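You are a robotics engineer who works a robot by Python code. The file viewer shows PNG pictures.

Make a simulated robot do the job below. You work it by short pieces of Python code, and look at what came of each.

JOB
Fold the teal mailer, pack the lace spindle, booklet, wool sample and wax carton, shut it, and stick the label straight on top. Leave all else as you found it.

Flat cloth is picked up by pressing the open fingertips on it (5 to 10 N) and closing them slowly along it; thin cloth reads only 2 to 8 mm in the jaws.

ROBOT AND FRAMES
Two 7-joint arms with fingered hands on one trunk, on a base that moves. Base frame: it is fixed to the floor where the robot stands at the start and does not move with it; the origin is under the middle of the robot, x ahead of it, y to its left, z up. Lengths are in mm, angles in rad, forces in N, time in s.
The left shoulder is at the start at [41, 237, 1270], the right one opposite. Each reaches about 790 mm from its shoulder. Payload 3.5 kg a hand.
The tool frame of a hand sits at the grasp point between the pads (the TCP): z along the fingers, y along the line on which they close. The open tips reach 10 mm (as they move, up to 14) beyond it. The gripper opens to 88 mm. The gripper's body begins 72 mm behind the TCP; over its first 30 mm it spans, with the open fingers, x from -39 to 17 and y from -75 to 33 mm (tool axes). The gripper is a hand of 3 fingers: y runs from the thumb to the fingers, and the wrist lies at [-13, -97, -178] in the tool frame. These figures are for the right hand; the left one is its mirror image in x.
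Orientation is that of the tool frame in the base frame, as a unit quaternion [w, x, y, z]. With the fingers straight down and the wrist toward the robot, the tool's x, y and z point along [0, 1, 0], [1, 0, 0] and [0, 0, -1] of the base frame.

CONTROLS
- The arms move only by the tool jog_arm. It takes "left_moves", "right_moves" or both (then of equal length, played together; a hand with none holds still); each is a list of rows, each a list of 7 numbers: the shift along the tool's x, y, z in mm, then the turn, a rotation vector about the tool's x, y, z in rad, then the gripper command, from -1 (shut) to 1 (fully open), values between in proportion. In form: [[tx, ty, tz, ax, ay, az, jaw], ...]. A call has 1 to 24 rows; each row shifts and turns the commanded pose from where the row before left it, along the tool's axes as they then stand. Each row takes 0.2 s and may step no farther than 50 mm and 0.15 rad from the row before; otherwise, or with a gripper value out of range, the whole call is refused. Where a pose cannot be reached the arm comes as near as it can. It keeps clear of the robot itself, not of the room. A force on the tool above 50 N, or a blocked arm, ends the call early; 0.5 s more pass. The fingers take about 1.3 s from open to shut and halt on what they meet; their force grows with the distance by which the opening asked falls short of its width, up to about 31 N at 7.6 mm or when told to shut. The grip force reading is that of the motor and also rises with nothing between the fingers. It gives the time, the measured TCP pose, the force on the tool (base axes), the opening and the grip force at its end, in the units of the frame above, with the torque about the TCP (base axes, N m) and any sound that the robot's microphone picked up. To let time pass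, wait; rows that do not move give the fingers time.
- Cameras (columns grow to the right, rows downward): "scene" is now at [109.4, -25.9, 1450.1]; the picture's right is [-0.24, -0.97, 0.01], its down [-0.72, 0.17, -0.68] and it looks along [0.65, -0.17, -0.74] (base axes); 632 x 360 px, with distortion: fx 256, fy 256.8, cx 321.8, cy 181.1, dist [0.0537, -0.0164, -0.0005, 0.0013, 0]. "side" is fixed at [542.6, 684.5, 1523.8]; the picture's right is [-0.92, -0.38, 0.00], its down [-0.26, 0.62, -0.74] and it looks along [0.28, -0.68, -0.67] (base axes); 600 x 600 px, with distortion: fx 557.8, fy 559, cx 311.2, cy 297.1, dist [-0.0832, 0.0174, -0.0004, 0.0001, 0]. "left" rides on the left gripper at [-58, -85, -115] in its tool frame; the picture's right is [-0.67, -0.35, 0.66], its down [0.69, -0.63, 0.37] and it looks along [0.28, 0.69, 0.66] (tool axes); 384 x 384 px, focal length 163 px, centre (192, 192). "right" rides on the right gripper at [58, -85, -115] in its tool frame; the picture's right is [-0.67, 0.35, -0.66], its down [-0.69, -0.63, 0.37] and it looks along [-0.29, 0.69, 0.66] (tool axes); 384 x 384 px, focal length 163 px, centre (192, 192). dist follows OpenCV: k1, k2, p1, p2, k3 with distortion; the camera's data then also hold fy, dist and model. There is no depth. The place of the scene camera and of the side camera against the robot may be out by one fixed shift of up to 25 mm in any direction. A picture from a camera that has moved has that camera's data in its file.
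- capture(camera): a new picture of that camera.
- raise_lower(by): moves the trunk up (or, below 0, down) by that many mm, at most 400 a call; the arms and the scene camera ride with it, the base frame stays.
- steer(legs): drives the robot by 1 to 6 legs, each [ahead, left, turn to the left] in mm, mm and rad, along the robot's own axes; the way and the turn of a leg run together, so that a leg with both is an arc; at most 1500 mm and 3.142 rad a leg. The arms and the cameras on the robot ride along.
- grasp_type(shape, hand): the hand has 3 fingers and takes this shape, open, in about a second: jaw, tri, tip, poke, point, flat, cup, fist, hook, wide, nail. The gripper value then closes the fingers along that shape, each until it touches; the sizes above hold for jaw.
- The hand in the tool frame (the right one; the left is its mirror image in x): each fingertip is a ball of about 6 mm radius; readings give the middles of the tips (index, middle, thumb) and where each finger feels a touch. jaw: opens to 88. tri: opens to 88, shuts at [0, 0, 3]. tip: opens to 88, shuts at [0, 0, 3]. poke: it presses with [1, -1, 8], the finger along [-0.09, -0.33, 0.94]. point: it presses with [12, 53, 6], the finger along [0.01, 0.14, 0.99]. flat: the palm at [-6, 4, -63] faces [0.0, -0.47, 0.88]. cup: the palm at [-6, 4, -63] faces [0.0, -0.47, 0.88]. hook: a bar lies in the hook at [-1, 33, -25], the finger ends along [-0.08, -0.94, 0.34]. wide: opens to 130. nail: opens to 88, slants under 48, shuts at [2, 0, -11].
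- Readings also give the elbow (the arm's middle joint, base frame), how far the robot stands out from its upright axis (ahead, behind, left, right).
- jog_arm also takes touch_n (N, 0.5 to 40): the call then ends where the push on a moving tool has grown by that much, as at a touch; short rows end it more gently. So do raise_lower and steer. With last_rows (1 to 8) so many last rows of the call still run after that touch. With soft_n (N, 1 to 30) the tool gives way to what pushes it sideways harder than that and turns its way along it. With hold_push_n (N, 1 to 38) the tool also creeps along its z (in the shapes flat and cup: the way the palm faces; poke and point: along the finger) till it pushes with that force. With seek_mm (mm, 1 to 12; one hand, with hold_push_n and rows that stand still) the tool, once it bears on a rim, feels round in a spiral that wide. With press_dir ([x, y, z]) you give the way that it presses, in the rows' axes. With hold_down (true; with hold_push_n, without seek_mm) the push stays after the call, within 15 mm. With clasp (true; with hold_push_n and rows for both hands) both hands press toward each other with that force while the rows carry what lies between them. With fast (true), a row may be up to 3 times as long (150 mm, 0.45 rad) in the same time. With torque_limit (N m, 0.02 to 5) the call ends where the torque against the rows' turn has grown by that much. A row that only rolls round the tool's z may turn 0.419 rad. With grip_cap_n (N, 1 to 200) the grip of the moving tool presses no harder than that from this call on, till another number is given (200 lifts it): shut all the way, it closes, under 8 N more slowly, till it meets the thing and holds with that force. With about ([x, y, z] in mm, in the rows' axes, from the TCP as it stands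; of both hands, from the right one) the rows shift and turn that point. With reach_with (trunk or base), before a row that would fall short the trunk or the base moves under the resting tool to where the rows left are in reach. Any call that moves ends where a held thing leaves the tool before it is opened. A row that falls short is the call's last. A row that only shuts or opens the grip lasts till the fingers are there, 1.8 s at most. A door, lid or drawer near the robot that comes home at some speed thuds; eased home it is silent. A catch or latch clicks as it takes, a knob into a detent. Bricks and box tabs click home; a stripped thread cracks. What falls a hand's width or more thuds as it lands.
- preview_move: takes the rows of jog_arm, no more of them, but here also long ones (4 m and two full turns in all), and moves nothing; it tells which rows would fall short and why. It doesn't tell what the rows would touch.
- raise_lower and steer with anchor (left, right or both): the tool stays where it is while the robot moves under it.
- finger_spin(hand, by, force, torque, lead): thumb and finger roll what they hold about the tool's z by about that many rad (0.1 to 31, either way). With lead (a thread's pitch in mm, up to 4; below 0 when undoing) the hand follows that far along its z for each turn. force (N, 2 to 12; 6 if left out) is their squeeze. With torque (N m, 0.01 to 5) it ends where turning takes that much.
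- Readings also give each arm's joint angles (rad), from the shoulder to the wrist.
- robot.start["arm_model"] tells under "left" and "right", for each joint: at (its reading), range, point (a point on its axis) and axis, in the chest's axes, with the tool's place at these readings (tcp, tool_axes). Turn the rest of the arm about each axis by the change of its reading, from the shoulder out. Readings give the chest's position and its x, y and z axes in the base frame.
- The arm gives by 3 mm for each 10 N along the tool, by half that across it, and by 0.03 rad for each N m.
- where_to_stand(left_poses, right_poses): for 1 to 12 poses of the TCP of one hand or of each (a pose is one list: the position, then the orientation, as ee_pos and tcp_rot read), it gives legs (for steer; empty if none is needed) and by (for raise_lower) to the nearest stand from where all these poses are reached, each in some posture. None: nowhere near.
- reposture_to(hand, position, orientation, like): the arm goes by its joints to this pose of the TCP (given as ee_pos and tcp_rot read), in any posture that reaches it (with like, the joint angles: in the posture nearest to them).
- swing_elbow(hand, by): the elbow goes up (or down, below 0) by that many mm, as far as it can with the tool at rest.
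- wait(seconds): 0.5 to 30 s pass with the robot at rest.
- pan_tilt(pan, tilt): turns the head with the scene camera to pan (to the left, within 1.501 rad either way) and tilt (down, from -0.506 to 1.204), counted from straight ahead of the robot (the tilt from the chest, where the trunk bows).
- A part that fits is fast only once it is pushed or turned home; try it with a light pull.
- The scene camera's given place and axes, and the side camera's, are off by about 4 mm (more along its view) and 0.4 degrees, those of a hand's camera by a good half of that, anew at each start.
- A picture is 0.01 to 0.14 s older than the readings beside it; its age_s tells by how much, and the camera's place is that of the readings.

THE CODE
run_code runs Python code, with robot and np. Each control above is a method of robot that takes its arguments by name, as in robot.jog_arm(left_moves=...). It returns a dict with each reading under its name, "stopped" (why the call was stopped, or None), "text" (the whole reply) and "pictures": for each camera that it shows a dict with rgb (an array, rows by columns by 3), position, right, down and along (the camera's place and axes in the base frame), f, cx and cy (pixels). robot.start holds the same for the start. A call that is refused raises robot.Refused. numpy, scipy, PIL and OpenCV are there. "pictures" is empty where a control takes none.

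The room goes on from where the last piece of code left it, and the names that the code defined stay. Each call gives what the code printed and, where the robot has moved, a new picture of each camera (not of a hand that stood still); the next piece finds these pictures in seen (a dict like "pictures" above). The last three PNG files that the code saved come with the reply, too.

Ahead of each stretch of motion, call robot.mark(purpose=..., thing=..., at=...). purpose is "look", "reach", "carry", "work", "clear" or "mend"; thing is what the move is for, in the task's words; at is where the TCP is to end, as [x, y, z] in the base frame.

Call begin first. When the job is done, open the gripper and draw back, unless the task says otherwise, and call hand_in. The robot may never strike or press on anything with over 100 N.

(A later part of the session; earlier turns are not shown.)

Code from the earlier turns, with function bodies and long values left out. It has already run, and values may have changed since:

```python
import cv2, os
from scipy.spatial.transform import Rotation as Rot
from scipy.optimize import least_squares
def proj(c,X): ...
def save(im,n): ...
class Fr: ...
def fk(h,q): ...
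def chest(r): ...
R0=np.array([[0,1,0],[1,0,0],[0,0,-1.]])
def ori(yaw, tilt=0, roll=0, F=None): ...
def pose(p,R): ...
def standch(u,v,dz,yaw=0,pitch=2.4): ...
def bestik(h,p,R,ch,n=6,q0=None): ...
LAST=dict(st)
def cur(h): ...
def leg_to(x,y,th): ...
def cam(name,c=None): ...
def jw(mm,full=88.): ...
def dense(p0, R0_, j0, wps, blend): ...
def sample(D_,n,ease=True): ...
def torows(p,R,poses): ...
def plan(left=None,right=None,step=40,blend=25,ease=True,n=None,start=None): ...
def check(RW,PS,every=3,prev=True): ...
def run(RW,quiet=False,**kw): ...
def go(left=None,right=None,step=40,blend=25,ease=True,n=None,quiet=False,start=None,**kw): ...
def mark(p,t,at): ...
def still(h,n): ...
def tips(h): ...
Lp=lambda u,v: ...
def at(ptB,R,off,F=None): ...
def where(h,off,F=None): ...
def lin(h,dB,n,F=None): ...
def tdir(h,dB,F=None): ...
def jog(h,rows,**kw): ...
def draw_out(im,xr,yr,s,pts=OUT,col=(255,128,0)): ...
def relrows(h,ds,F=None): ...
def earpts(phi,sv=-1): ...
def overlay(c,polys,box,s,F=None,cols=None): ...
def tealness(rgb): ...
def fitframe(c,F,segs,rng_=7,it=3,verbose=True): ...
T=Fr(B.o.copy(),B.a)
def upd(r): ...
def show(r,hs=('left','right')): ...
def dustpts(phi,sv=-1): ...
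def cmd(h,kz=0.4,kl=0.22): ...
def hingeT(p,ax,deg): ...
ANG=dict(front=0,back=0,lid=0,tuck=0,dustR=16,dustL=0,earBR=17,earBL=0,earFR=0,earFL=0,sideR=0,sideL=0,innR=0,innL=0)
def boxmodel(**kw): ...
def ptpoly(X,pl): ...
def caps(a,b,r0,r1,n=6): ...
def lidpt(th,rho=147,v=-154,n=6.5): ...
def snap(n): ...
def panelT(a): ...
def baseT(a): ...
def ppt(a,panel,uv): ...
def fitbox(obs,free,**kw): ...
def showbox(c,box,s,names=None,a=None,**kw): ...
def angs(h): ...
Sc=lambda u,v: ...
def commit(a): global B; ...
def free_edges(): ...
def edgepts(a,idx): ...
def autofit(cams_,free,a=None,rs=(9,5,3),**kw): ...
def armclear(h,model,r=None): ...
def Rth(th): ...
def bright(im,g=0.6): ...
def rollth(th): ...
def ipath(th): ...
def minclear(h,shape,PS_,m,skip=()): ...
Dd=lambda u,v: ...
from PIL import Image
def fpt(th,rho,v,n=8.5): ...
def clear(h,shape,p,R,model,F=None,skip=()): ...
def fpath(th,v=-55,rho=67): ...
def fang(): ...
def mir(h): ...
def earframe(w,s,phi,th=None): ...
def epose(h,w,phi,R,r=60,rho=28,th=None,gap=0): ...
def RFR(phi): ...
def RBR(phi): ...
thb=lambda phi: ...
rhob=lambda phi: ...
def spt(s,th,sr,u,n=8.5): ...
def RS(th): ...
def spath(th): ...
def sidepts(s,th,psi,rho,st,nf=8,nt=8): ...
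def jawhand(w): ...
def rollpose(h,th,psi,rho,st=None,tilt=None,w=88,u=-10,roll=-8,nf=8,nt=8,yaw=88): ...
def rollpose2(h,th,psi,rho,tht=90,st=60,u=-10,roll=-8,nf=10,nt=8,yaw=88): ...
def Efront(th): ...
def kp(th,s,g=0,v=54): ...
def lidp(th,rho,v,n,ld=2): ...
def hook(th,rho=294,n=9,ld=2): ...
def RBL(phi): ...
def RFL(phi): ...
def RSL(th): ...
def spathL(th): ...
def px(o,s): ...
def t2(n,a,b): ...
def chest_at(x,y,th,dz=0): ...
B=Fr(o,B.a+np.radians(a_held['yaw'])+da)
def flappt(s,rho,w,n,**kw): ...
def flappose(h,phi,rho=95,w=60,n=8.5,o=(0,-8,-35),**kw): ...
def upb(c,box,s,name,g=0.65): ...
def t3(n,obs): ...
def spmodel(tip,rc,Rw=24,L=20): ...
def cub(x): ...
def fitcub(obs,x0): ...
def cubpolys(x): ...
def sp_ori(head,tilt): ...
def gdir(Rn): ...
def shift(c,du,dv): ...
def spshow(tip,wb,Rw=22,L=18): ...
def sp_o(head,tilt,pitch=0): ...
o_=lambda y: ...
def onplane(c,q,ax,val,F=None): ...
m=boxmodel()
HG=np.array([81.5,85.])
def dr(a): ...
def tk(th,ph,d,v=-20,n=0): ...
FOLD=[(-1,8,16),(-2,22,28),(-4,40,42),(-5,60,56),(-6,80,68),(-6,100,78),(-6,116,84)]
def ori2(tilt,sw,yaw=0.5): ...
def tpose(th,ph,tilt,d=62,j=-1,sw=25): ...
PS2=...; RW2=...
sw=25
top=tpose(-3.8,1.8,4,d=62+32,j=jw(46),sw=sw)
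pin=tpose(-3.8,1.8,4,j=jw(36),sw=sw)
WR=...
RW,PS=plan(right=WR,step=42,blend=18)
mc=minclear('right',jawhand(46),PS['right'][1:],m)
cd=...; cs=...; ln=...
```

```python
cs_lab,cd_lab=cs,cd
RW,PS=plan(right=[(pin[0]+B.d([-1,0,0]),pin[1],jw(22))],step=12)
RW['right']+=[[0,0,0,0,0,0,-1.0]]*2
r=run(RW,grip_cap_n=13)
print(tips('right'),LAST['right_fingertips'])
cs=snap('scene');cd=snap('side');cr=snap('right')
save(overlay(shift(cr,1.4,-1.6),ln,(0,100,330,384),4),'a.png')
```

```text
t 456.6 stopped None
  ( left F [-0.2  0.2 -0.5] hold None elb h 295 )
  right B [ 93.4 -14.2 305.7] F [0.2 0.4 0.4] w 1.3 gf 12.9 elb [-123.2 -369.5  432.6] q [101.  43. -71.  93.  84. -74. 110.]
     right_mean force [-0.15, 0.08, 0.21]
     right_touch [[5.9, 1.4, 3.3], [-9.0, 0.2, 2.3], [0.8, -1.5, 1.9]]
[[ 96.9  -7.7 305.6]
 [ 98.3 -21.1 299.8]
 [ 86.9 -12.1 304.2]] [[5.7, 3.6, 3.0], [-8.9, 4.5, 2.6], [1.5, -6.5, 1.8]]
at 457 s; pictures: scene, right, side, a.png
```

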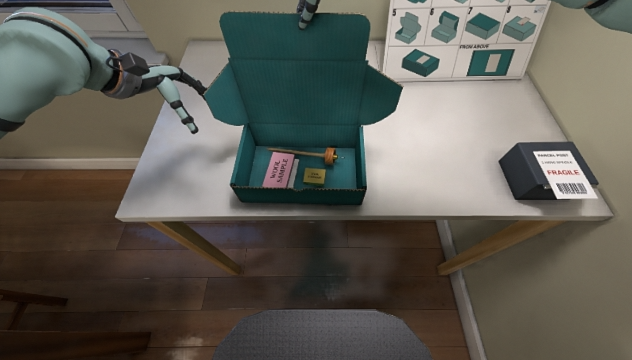

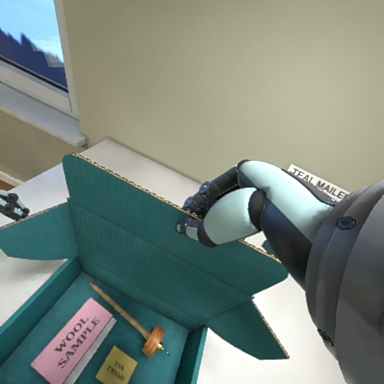

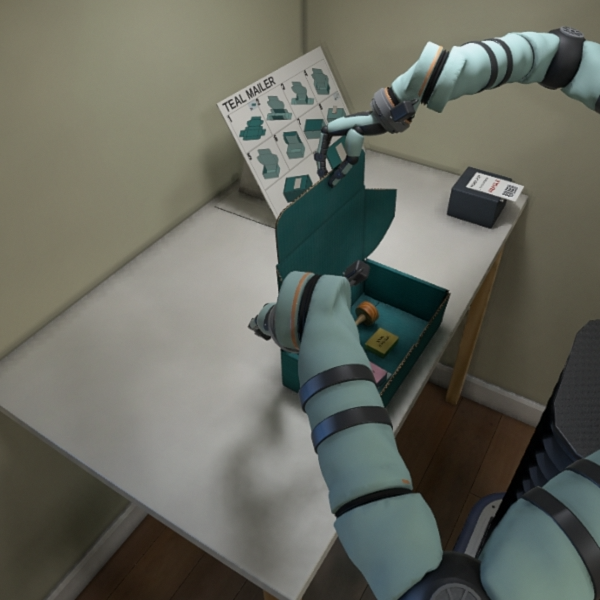

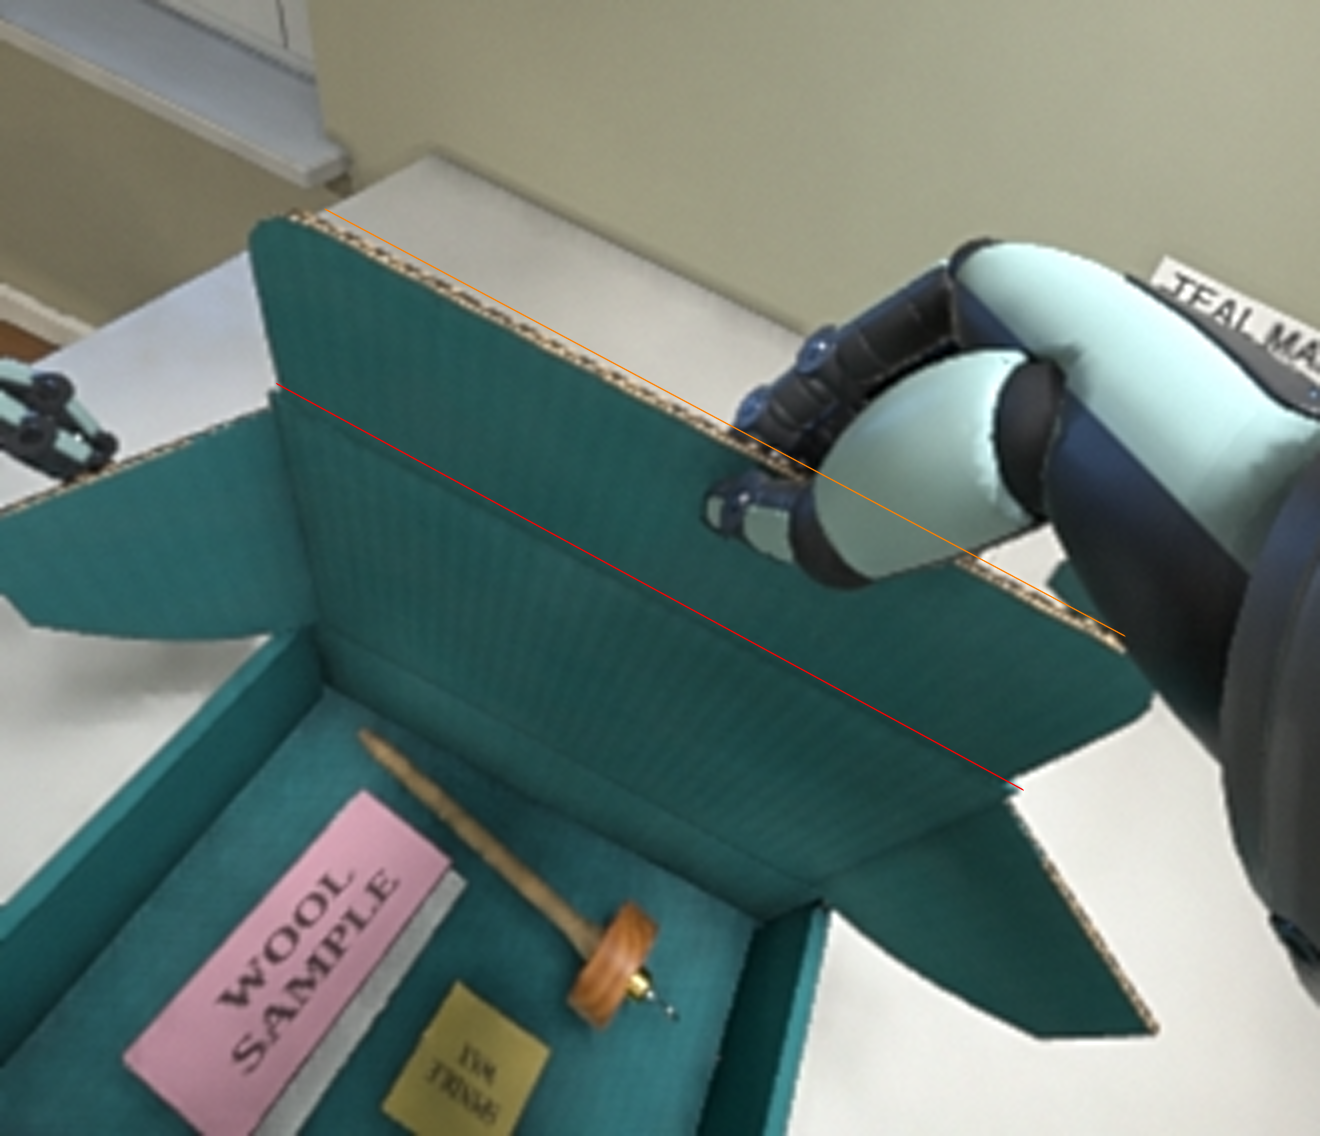

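```python
p,R=cur('right');off=p-tpose(-3.8,1.8,4,d=60)[0];print(off@B.R)
def tp_(f,j=-1): 
    x=tpose(*f,d=60,j=j);return x[0]+off*np.array([1,1,0]),x[1],x[2]
mark('work','teal mailer tuck flap',tp_((-6,116,84))[0])
r=go(right=[tp_(f) for f in [(-1.5,8,16),(-2,22,28),(-4,42,43)]],step=16,blend=4)
cs=snap('scene');cd=snap('side');cr=snap('right');cl=snap('left')
def lidlines(th,ph): return [np.array([tk(th,ph,77,v=-100),tk(th,ph,77,v=100)]),np.array([tk(th,ph,0,v=-126),tk(th,ph,0,v=126)]),np.array([[81.5,126.5,85],tk(th,ph,0,v=126.5),tk(th,ph,0,v=122),tk(th,ph,60,v=122)]),np.array([[-85.5,-134,83],[-85.5,134,83]])]
save(overlay(cd,lidlines(-4,42),(250,100,470,400),4),'b.png');save(overlay(cl,lidlines(-4,42),(130,0,384,384),3),'a.png')
```

```text
[-0.6  1.  -0.6]
t 459.1 stopped None
  ( left F [-0.6 -0.8  0.2] hold None elb h 293 )
  right B [ 51.2 -13.9 300. ] F [ 0.3  1.8 12.3] w 2.4 gf 12.7 elb [-119.8 -393.4  374.8] q [ 90.  44. -77. 120.  30. -90. 138.]
     right_touch [[0.6, 3.8, 1.1], [-9.1, 1.3, 0.4], [1.2, 0.3, 1.7]]
at 459 s; pictures: scene, right, side, b.png, a.png
```

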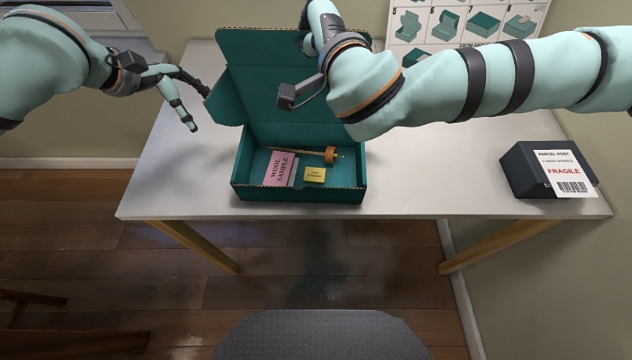

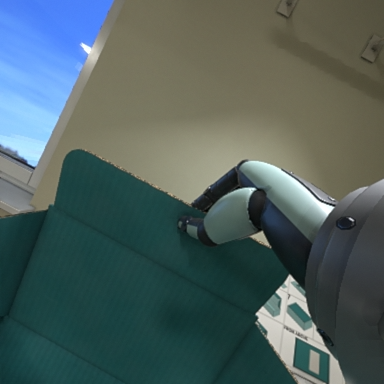

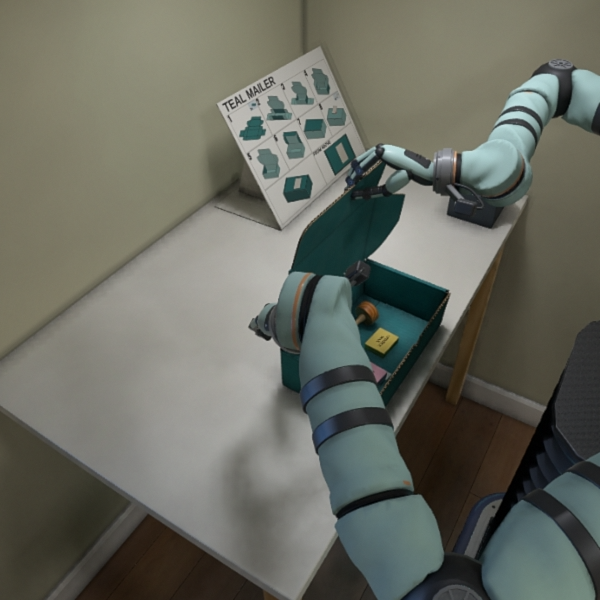

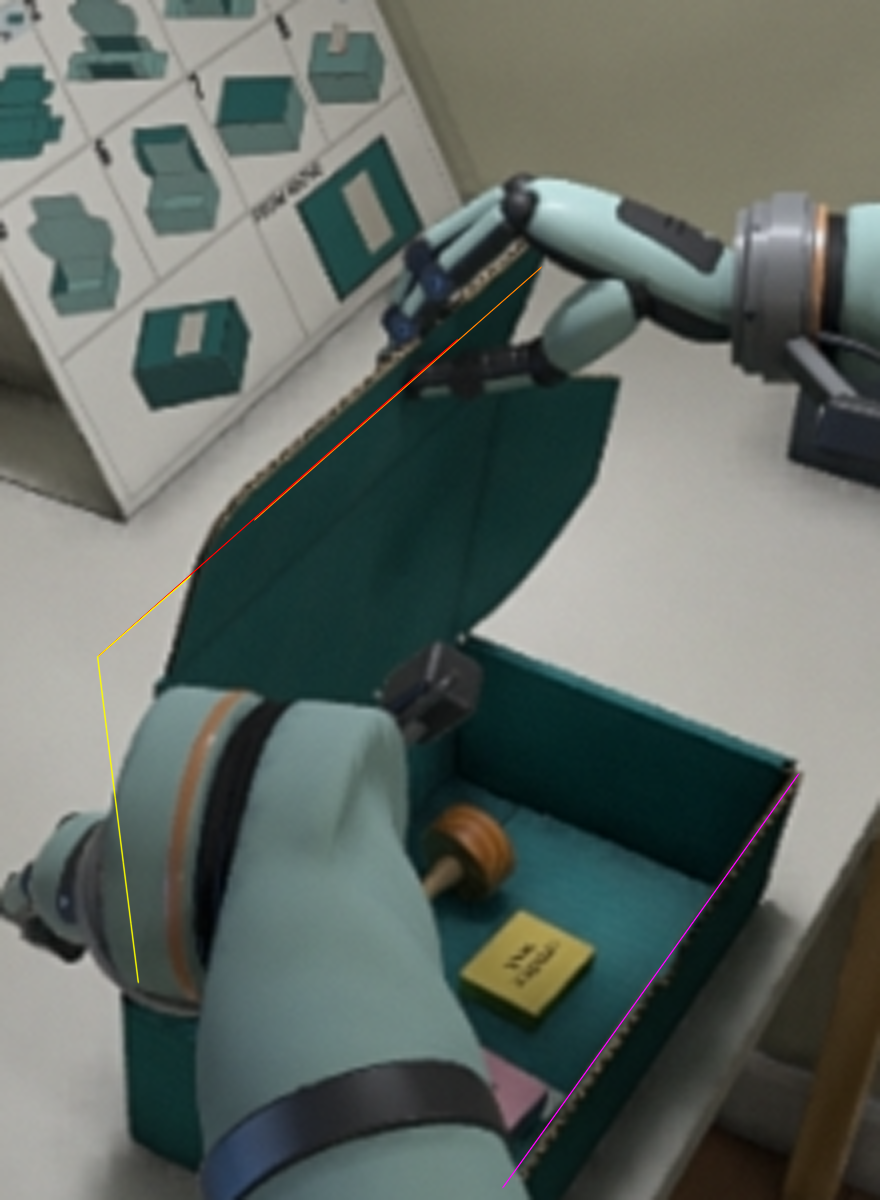

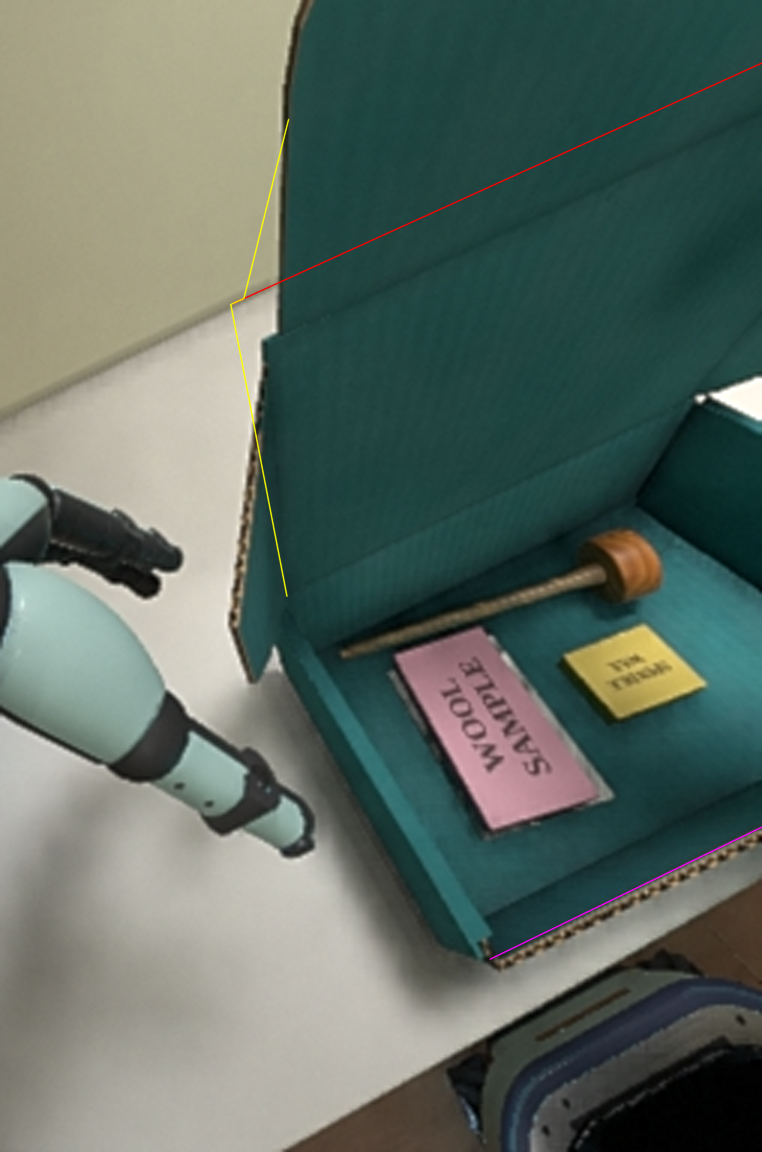

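```python
x=tp_((-4,42,43));y=tp_((-4,40,64))
RW,PS=plan(right=[y],step=14,start={'right':(x[0],x[1])})
RW['right']=[[0,0,0,0,0,0,-1.0]]+RW['right']
r=run(RW,grip_cap_n=22)
print(LAST['right_fingertips'],angs('right'))
cs=snap('scene');cd=snap('side');cr=snap('right');cl=snap('left')
save(overlay(cd,lidlines(-4,40),(250,100,470,400),4),'b.png');save(overlay(cl,lidlines(-4,40),(130,0,384,384),3),'a.png')
```

```text
t 461.0 stopped None
  ( left F [ 0.1  0.  -0.9] hold None elb h 292 )
  right B [ 53. -15. 295.] F [-2.3  0.2  1.9] w 0.0 gf 22.3 elb [-120.4 -382.9  339.1] q [ 85.  41. -84. 118.   3. -95. 144.]
     right_touch [[5.8, 9.8, -9.6], [-8.9, -0.3, 0.7], [0.0, -2.0, 5.4]]
[[5.0, 6.9, 4.3], [-9.4, 3.2, 3.1], [2.2, -3.7, 0.9]] [23.4 11.2 65.3]
at 461 s; pictures: scene, right, side, b.png, a.png
```

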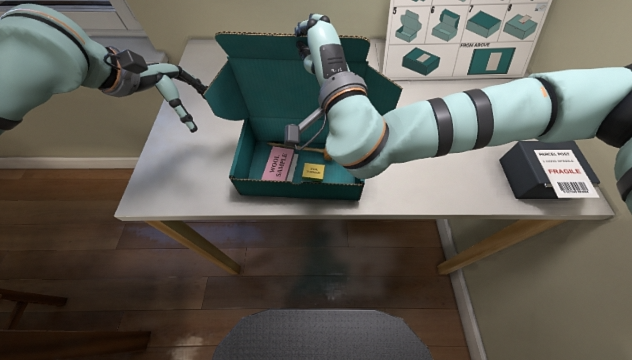

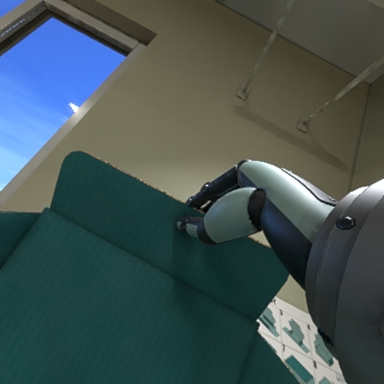

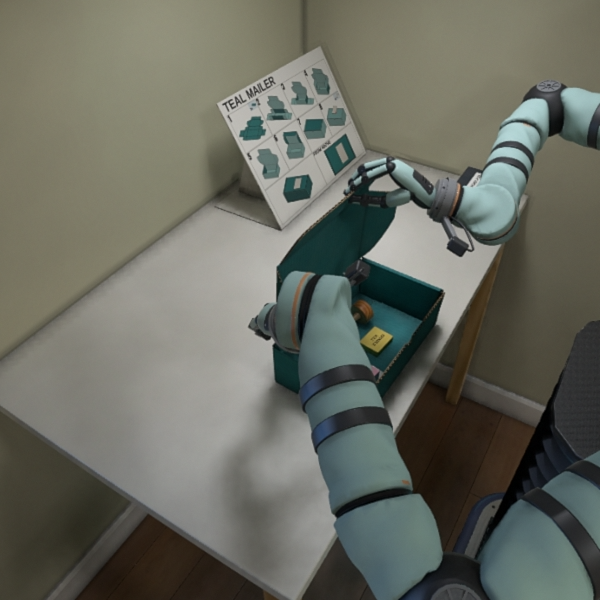

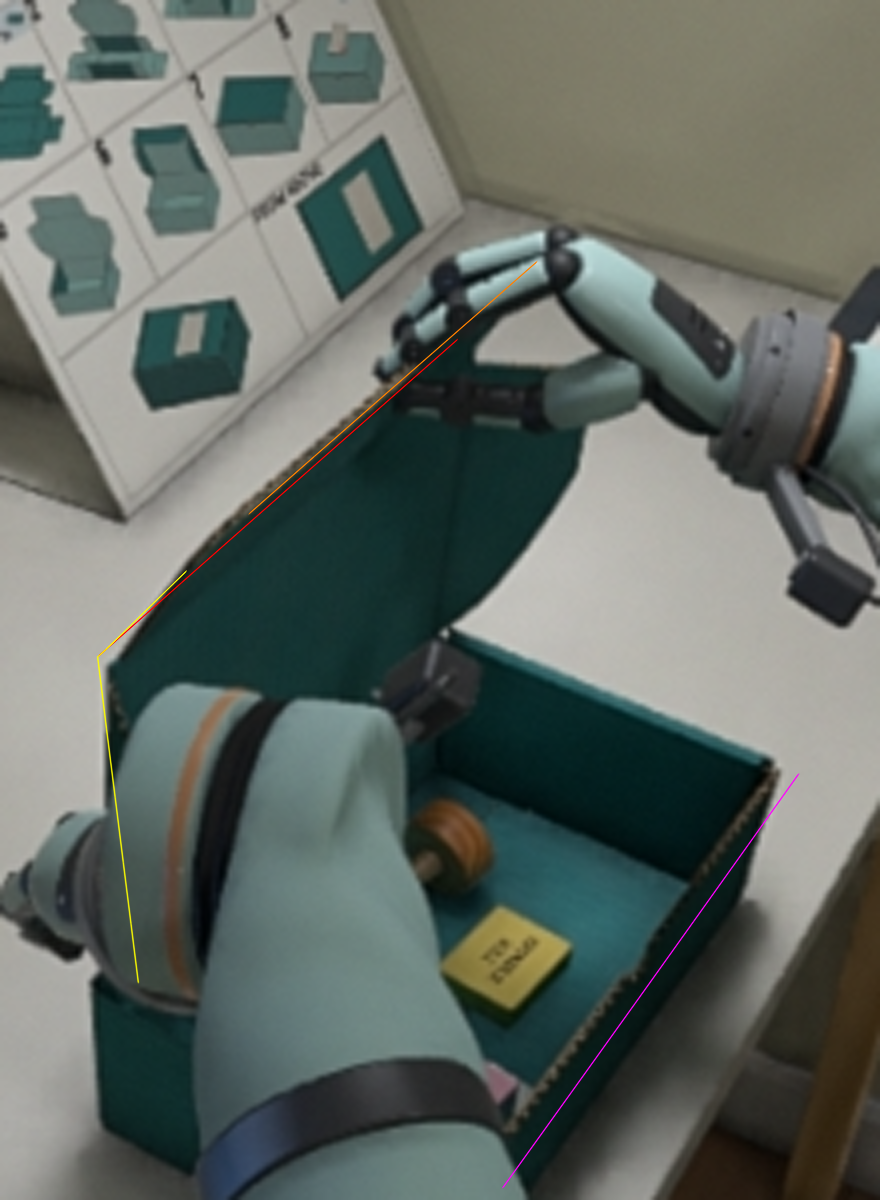

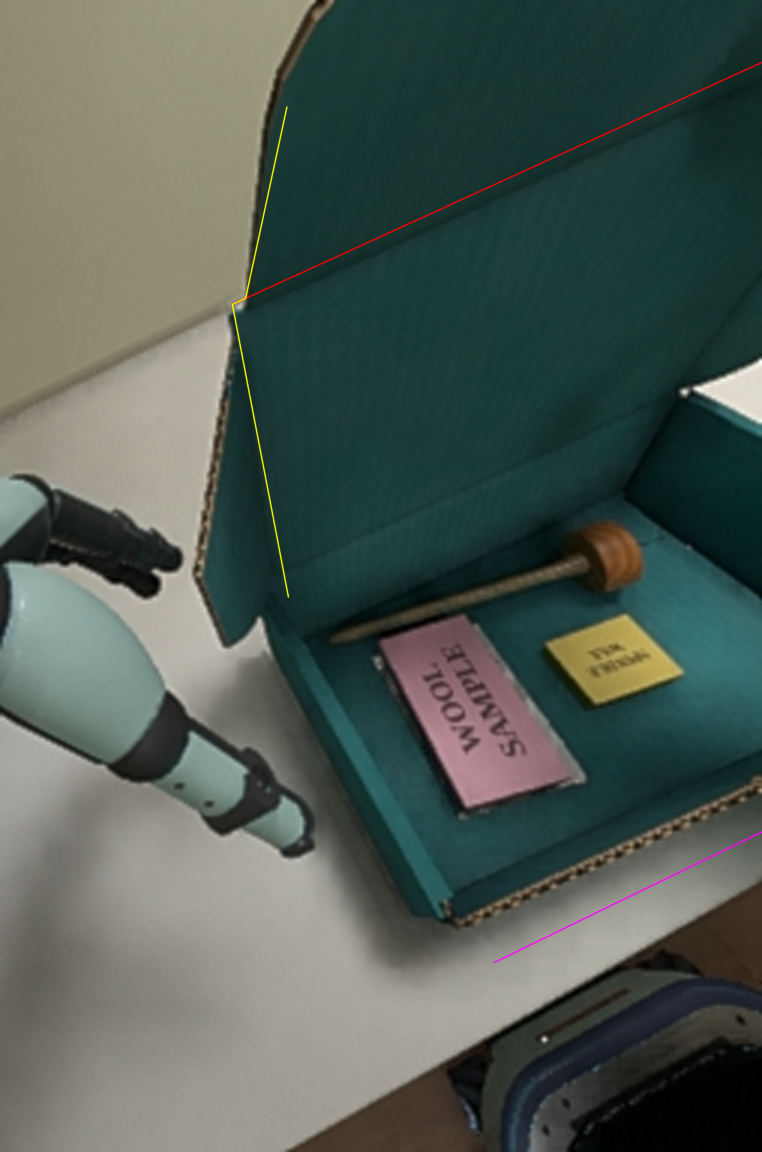

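```python
L3b=px((130,0),3);D4=px((250,100),4)
def boxfit(obs,free,x0=None,quiet=False):
    # obs: (cam, name, uv); model points in a box with hinge (81.5,85)
    a=dict(du=0,dv=0,yaw=0.5,pitch=0,th=0,ph=40,fL=54,fR=23);a.update(x0 or {})
    def pts(a):
        th,ph=a['th'],a['ph'];d=dr(th);n=dr(th+90);o={}
        for s,S in((1,'L'),(-1,'R')):
            o['lid'+S]=tk(th,ph,0,v=s*126.5);o['front'+S]=np.array([-85.5,s*134.5,82]);o['bot'+S]=np.array([-83,s*138,-1.5]);o['back'+S]=np.array([82,s*136,85]);o['botB'+S]=np.array([83,s*139,-1.5]);o['floorB'+S]=np.array([80.5,s*129.5,0.5])
            f=np.radians(a['f'+S])
            for nm_,rho in (('ftop',126),('flow',70)):
                q=HG+rho*d+74.5*np.sin(f)*n;o[nm_+S]=np.array([q[0],s*(126.5+74.5*np.cos(f)),q[1]])
            o['tuck'+S]=tk(th,ph,72,v=s*117)
        Rm=Rot.from_euler('z',a['yaw'],degrees=True).as_matrix()@Rot.from_euler('y',a['pitch'],degrees=True).as_matrix();pv=np.array([83 if a['pitch']>0 else -83,0,-1.5])
        Rz=Rot.from_euler('z',a['yaw'],degrees=True).as_matrix()
        return {k:Rm@(v-pv)+Rz@pv+[a['du'],a['dv'],0] for k,v in o.items()}
    def f(x):
        a.update(zip(free,x));o=pts(a);return np.concatenate([proj(c,B.w(o[n]))[0]-np.array(q) for c,n,q in obs])
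    s=least_squares(f,[a[k]+1e-3 for k in free],loss='soft_l1');e=f(s.x).reshape(-1,2)
    if not quiet: print({k:round(float(v),1) for k,v in zip(free,s.x)},'res',np.round(np.linalg.norm(e,axis=1),1))
    return a
upb(cs,(190,10,420,215),5,'a.png',0.75)
ob=[(cl,'lidL',L3b(230,315)),(cl,'ftopL',L3b(194,573)),(cl,'flowL',L3b(226,646)),(cl,'frontL',L3b(456,923)),(cl,'backR',L3b(686,393)),(cl,'floorBR',L3b(626,493)),(cl,'botL',L3b(416,914)),
(cd,'lidL',D4(108,664)),(cd,'frontR',D4(777,771)),(cd,'backR',D4(447,632)),(cd,'botBL',D4(102,1124)),(cd,'ftopR',D4(591,365))]
a=boxfit(ob[:-1],['du','dv','yaw','pitch','th','fL'],dict(du=12))
```

```text
{'du': 11.6, 'dv': 1.9, 'yaw': -0.9, 'pitch': 0.0, 'th': 2.4, 'fL': 53.4} res [2.6 0.3 1.6 0.3 1.6 3.9 1.1 1.1 0.5 1.  1.6]
at 461 s; pictures: a.png
```

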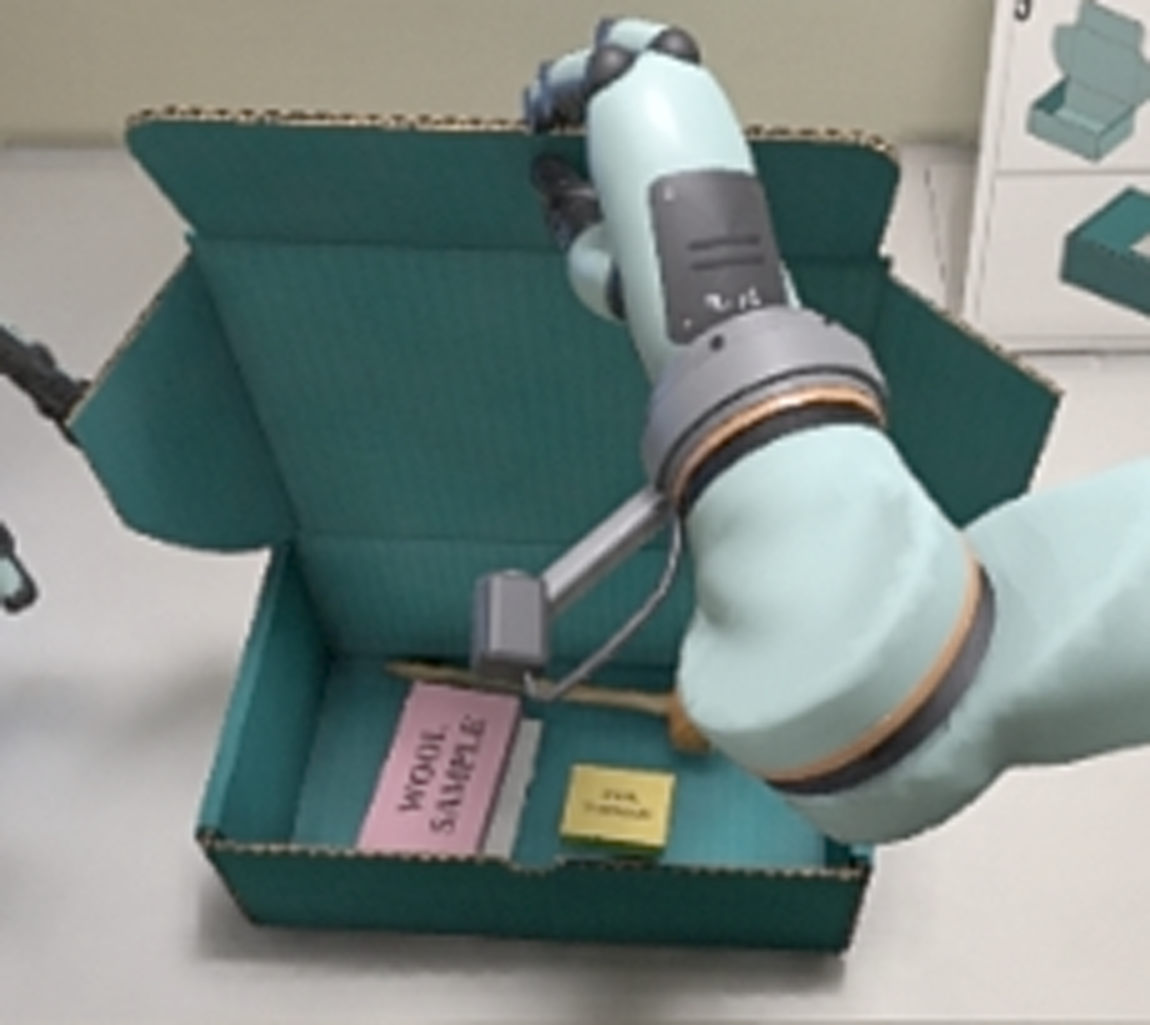

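```python
def recommit(a):
    global B
    B=Fr(B.w([a['du'],a['dv'],0]),B.a+np.radians(a['yaw']));print('frame in table',T.l(B.o),np.degrees(B.a-T.a).round(1))
recommit(a)
p,R=cur('right');print(B.l(p),B.l(tpose(2.4,30,64,d=59)[0]))
def tp_(f,j=-1,d=59):
    x=tpose(*f,d=d,j=j);q=B.l(x[0]);q[1]=B.l(p)[1];return B.w(q),x[1],x[2]
r=go(right=[tp_(f) for f in [(0,48,65),(-3,66,67),(-5,85,73),(-6,102,79),(-6,116,85)]],step=14,blend=4,grip_cap_n=17)
r=jog('right',still('right',2))
cs=snap('scene');cd=snap('side');cr=snap('right');cl=snap('left')
save(overlay(cd,lidlines(-6,116),(250,100,470,400),4),'b.png');save(overlay(cl,lidlines(-6,116),(130,0,384,384),3),'a.png')
```

```text
frame in table [-54.6 -54.9   0. ] -3.5
[ 41.7 -16.2 295. ] [ 40.8 -15.2 294.9]
t 463.5 stopped None
  ( left F [-0.8  0.3  0. ] hold None elb h 292 )
  right B [ 40.6 -14.8 226. ] F [-1.4  0.5  7. ] w 0.0 gf 17.5 elb [-141.1 -362.4  259.3] q [  74.   31.  -94.   99.  -31. -103.  155.]
     right_touch [[7.6, -1.9, 3.2], [-12.0, 2.7, 7.7], [-0.6, -3.8, -1.9]]
t 464.2 stopped None
  ( left F [-0.4 -0.4 -0.7] hold None elb h 292 )
  right B [ 41.3 -14.3 225. ] F [-0.5  1.6  5.9] w 0.0 gf 16.8 elb [-141.1 -362.4  259.3] q [  74.   31.  -94.   99.  -31. -103.  156.]
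     right_mean force [-1.07, 1.27, 6.35]
     right_touch [[5.0, -0.5, 4.7], [-11.9, 4.1, 8.3], [-2.3, -4.0, -0.7]]
at 464 s; pictures: scene, right, side, b.png, a.png
```

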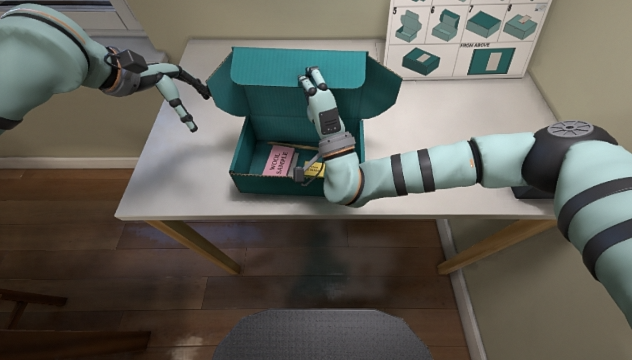

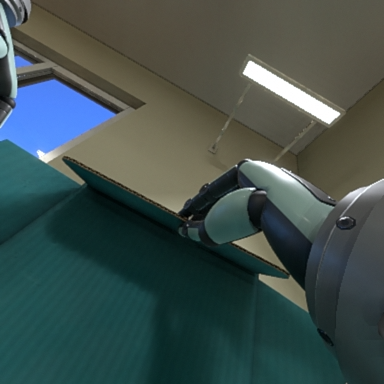

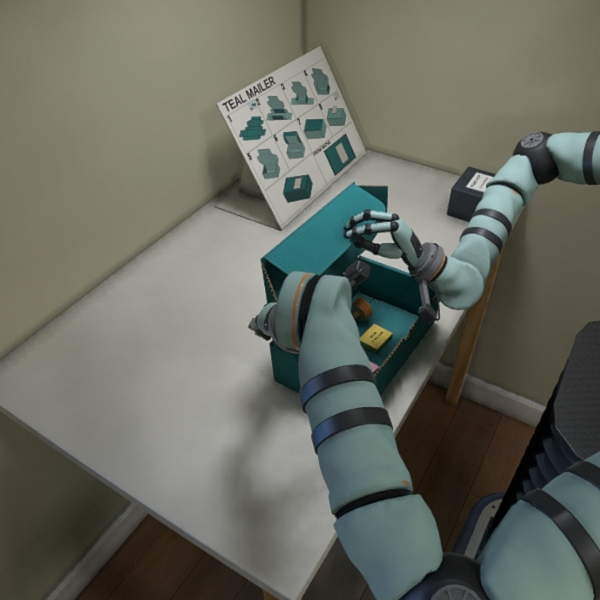

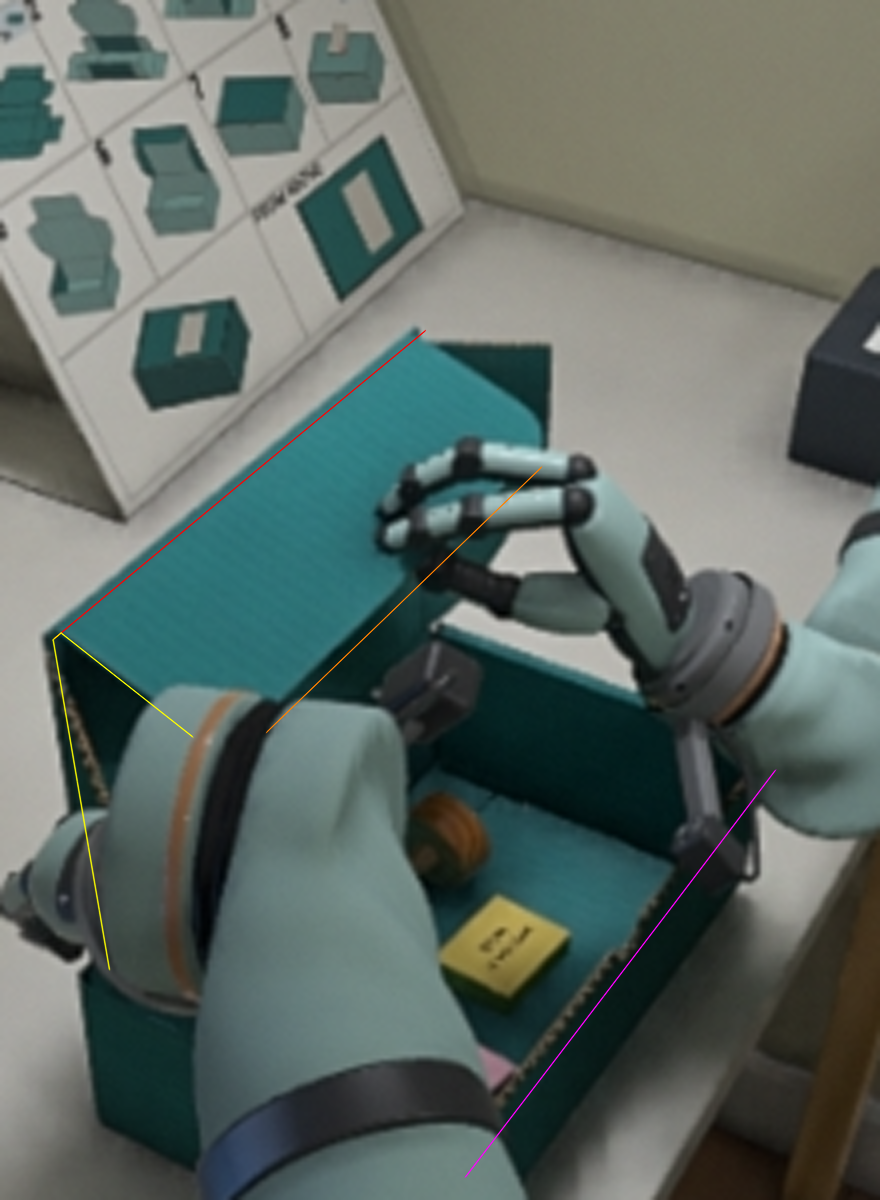

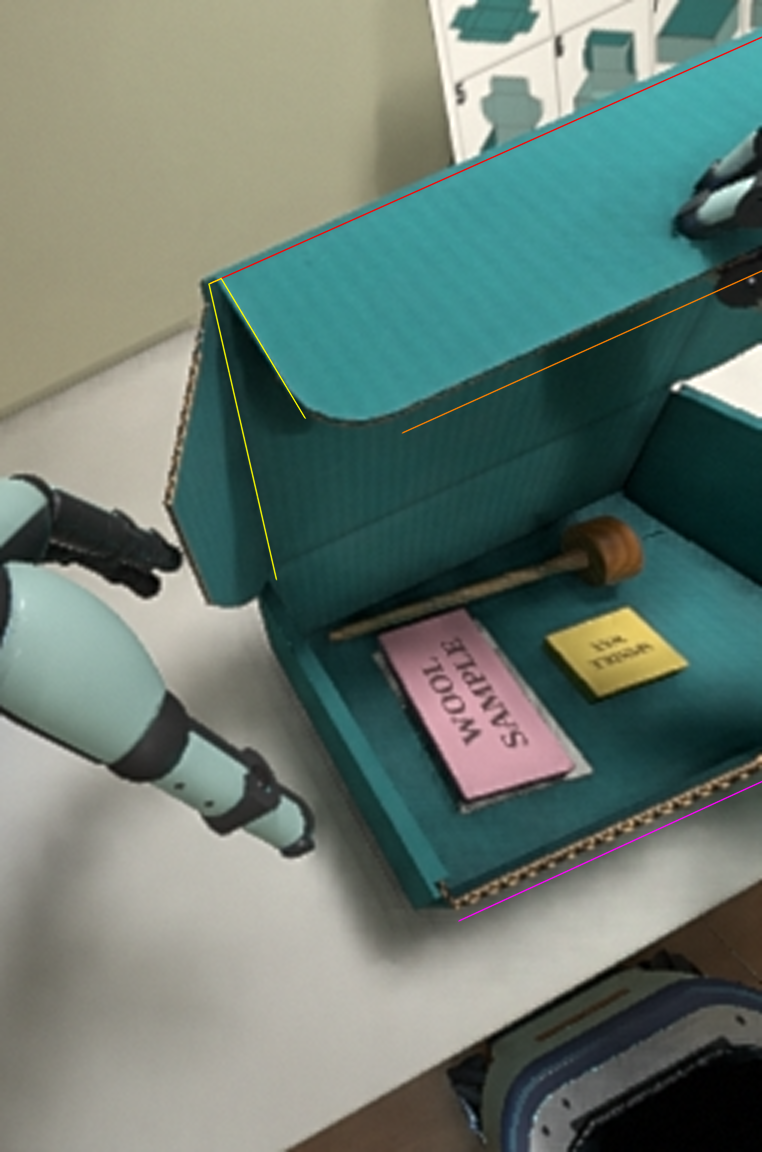

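```python
p,R=cur('right')
W1=[tp_((-5,95,76)),tp_((-4,76,66)),tp_((-3.5,64,60))]
mark('clear','teal mailer tuck flap',W1[-1][0])
r=go(right=W1,step=18,blend=5,start={'right':cmd('right')},quiet=True)
r=jog('right',[[0,0,0,0,0,0,jw(14)],[0,0,-3,0,0,0,jw(30)]],grip_cap_n=200)
cs=snap('scene');cd=snap('side');cr=snap('right');cl=snap('left')
upb(cs,(190,10,420,215),5,'a.png',0.75)
save(overlay(cd,lidlines(-4,56),(250,100,470,400),4),'b.png');save(overlay(cl,lidlines(-4,56),(130,0,384,384),3),'c.png')
```

```text
t 467.9 stopped None
  ( left F [1.5 0.3 0.2] hold None elb h 292 )
  right B [ 37.3 -17.5 274.2] F [-0.3 -0.4  0.4] w 29.3 gf 0.0 elb [-132.6 -391.1  314.2] q [ 80.  39. -81. 119.   4. -96. 140.]
at 468 s; pictures: scene, right, side, a.png, b.png, c.png
```

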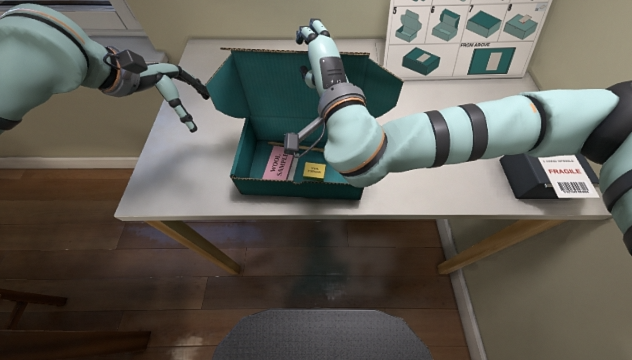

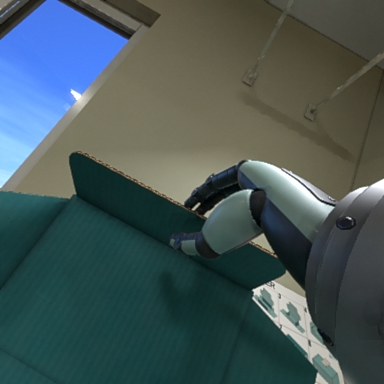

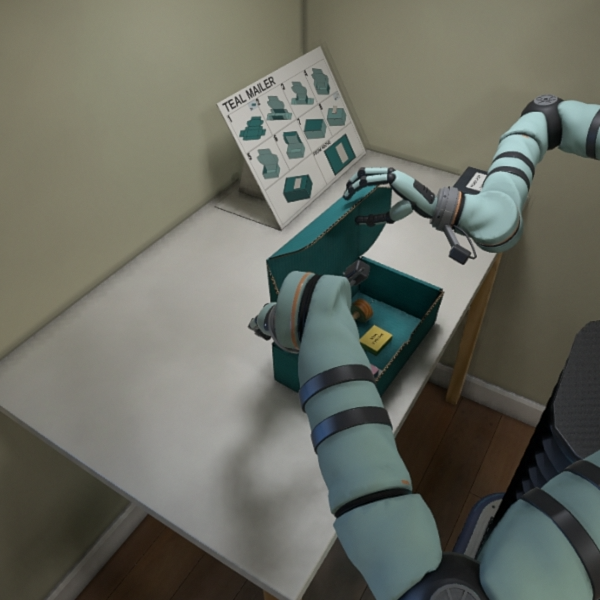

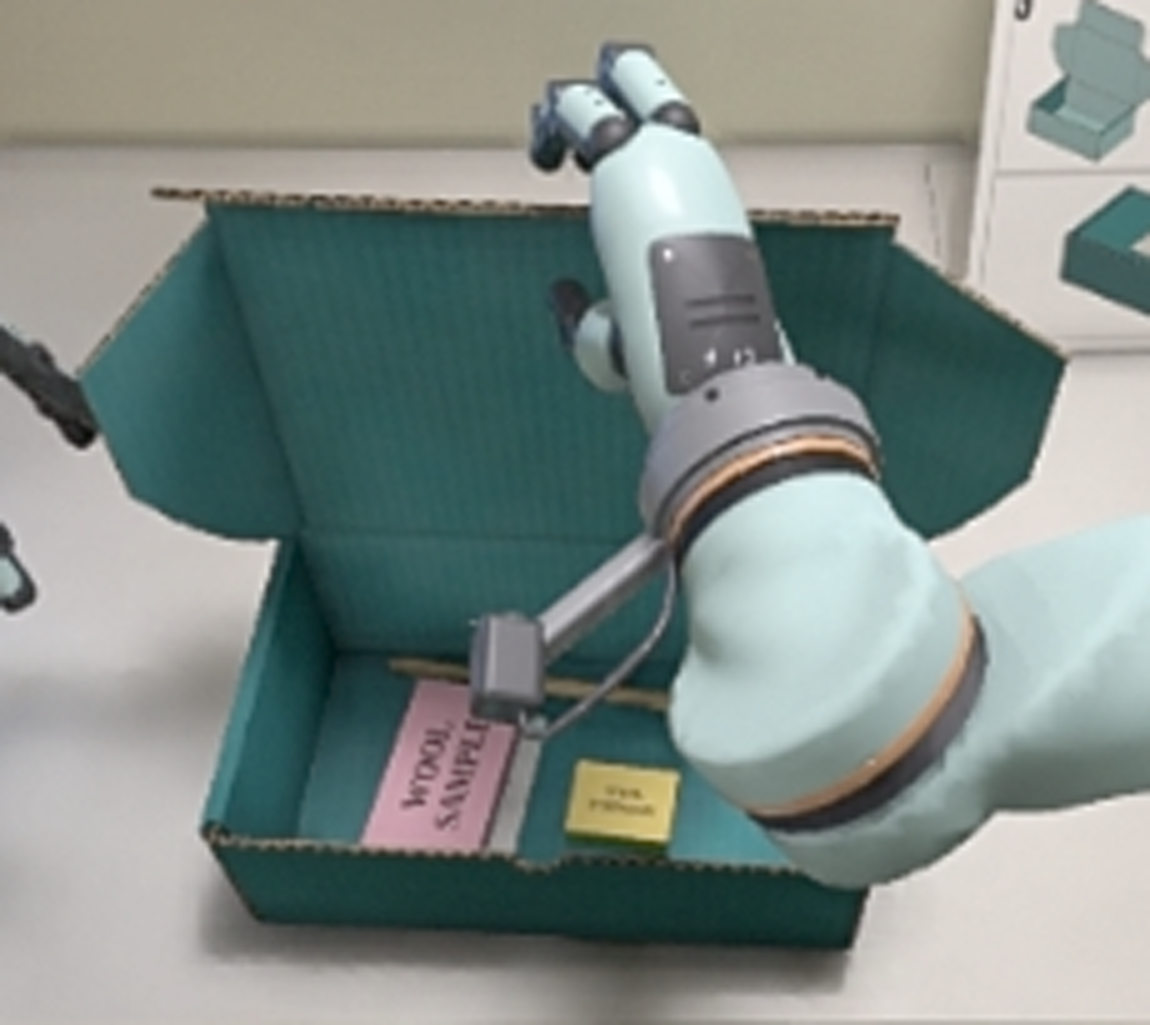

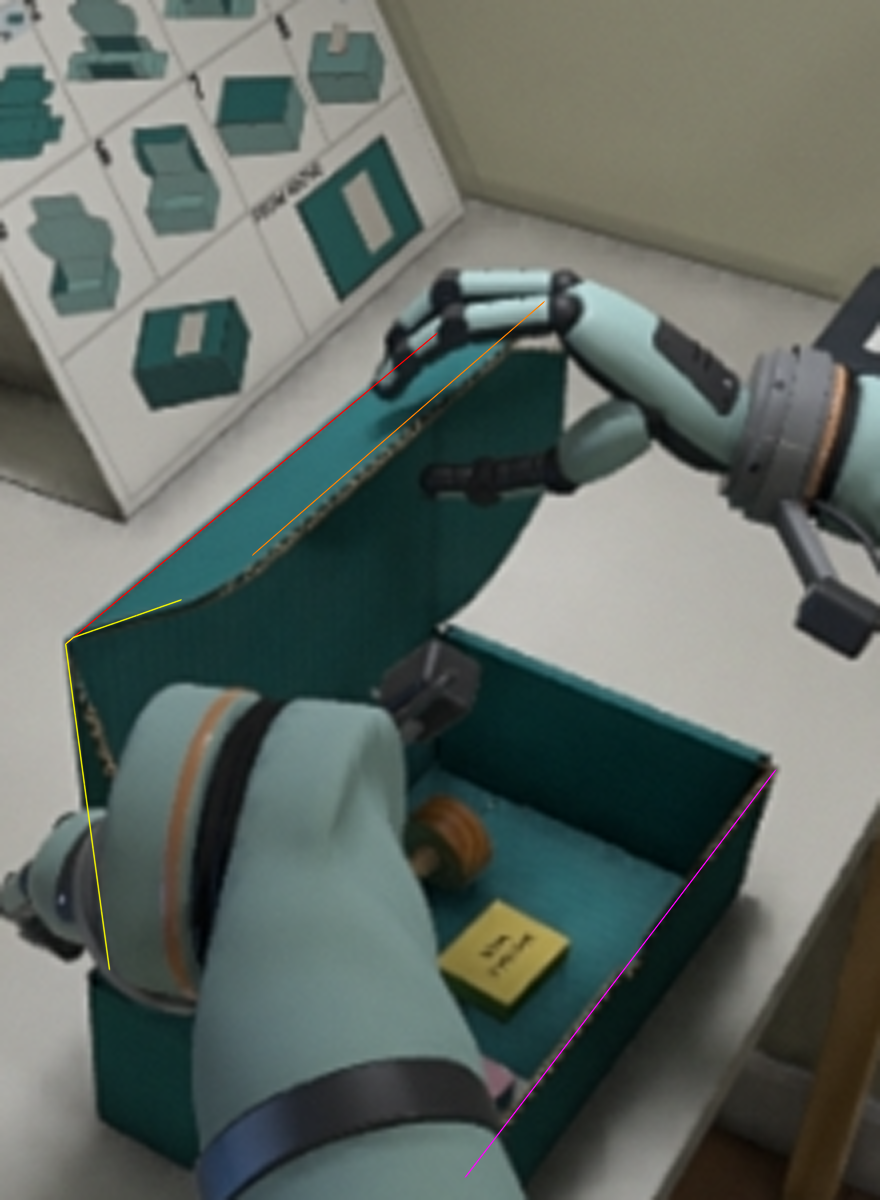

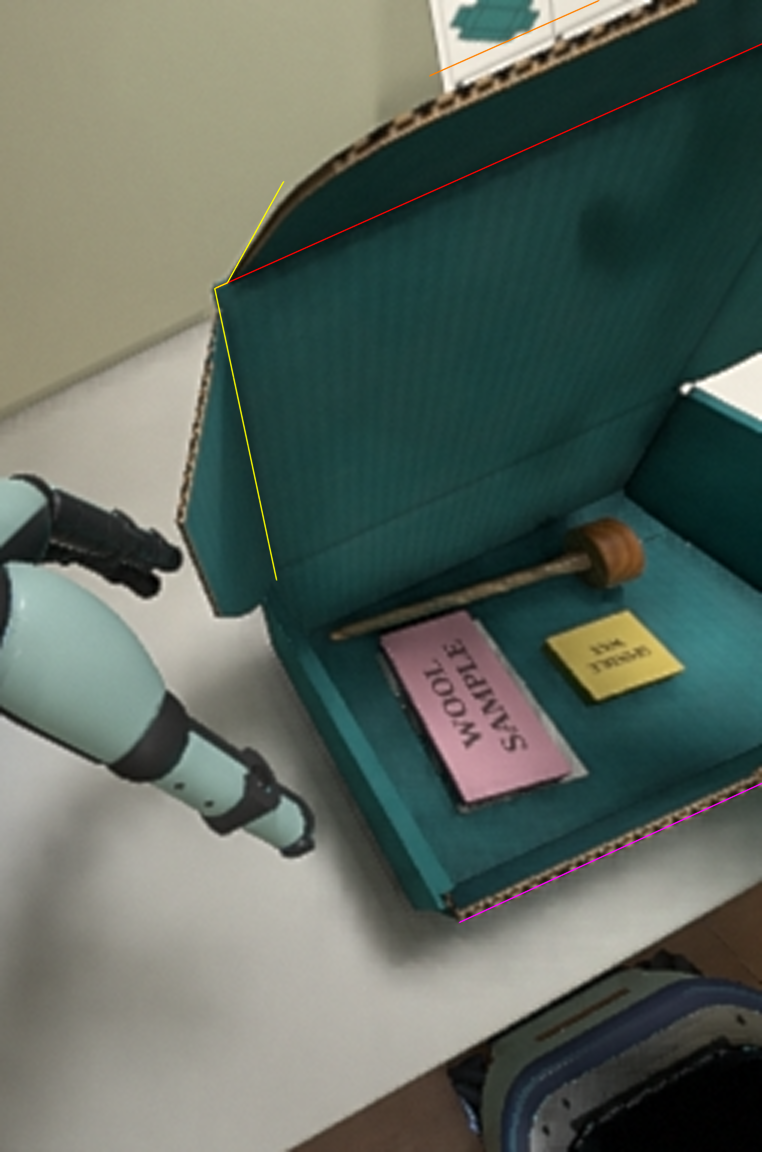

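```python
import inspect
cs=snap('scene');cd=snap('side');cl=snap('left');cr=snap('right')
upb(cs,(130,0,560,360),3,'a.png',0.8);upb(cd,(150,100,520,470),3,'b.png',0.8)
Image.fromarray(np.concatenate([cv2.resize(cl['rgb'],None,fx=2,fy=2),cv2.resize(cr['rgb'],None,fx=2,fy=2)],1)).save('c.png')
```

```text
at 468 s; pictures: a.png, b.png, c.png
```

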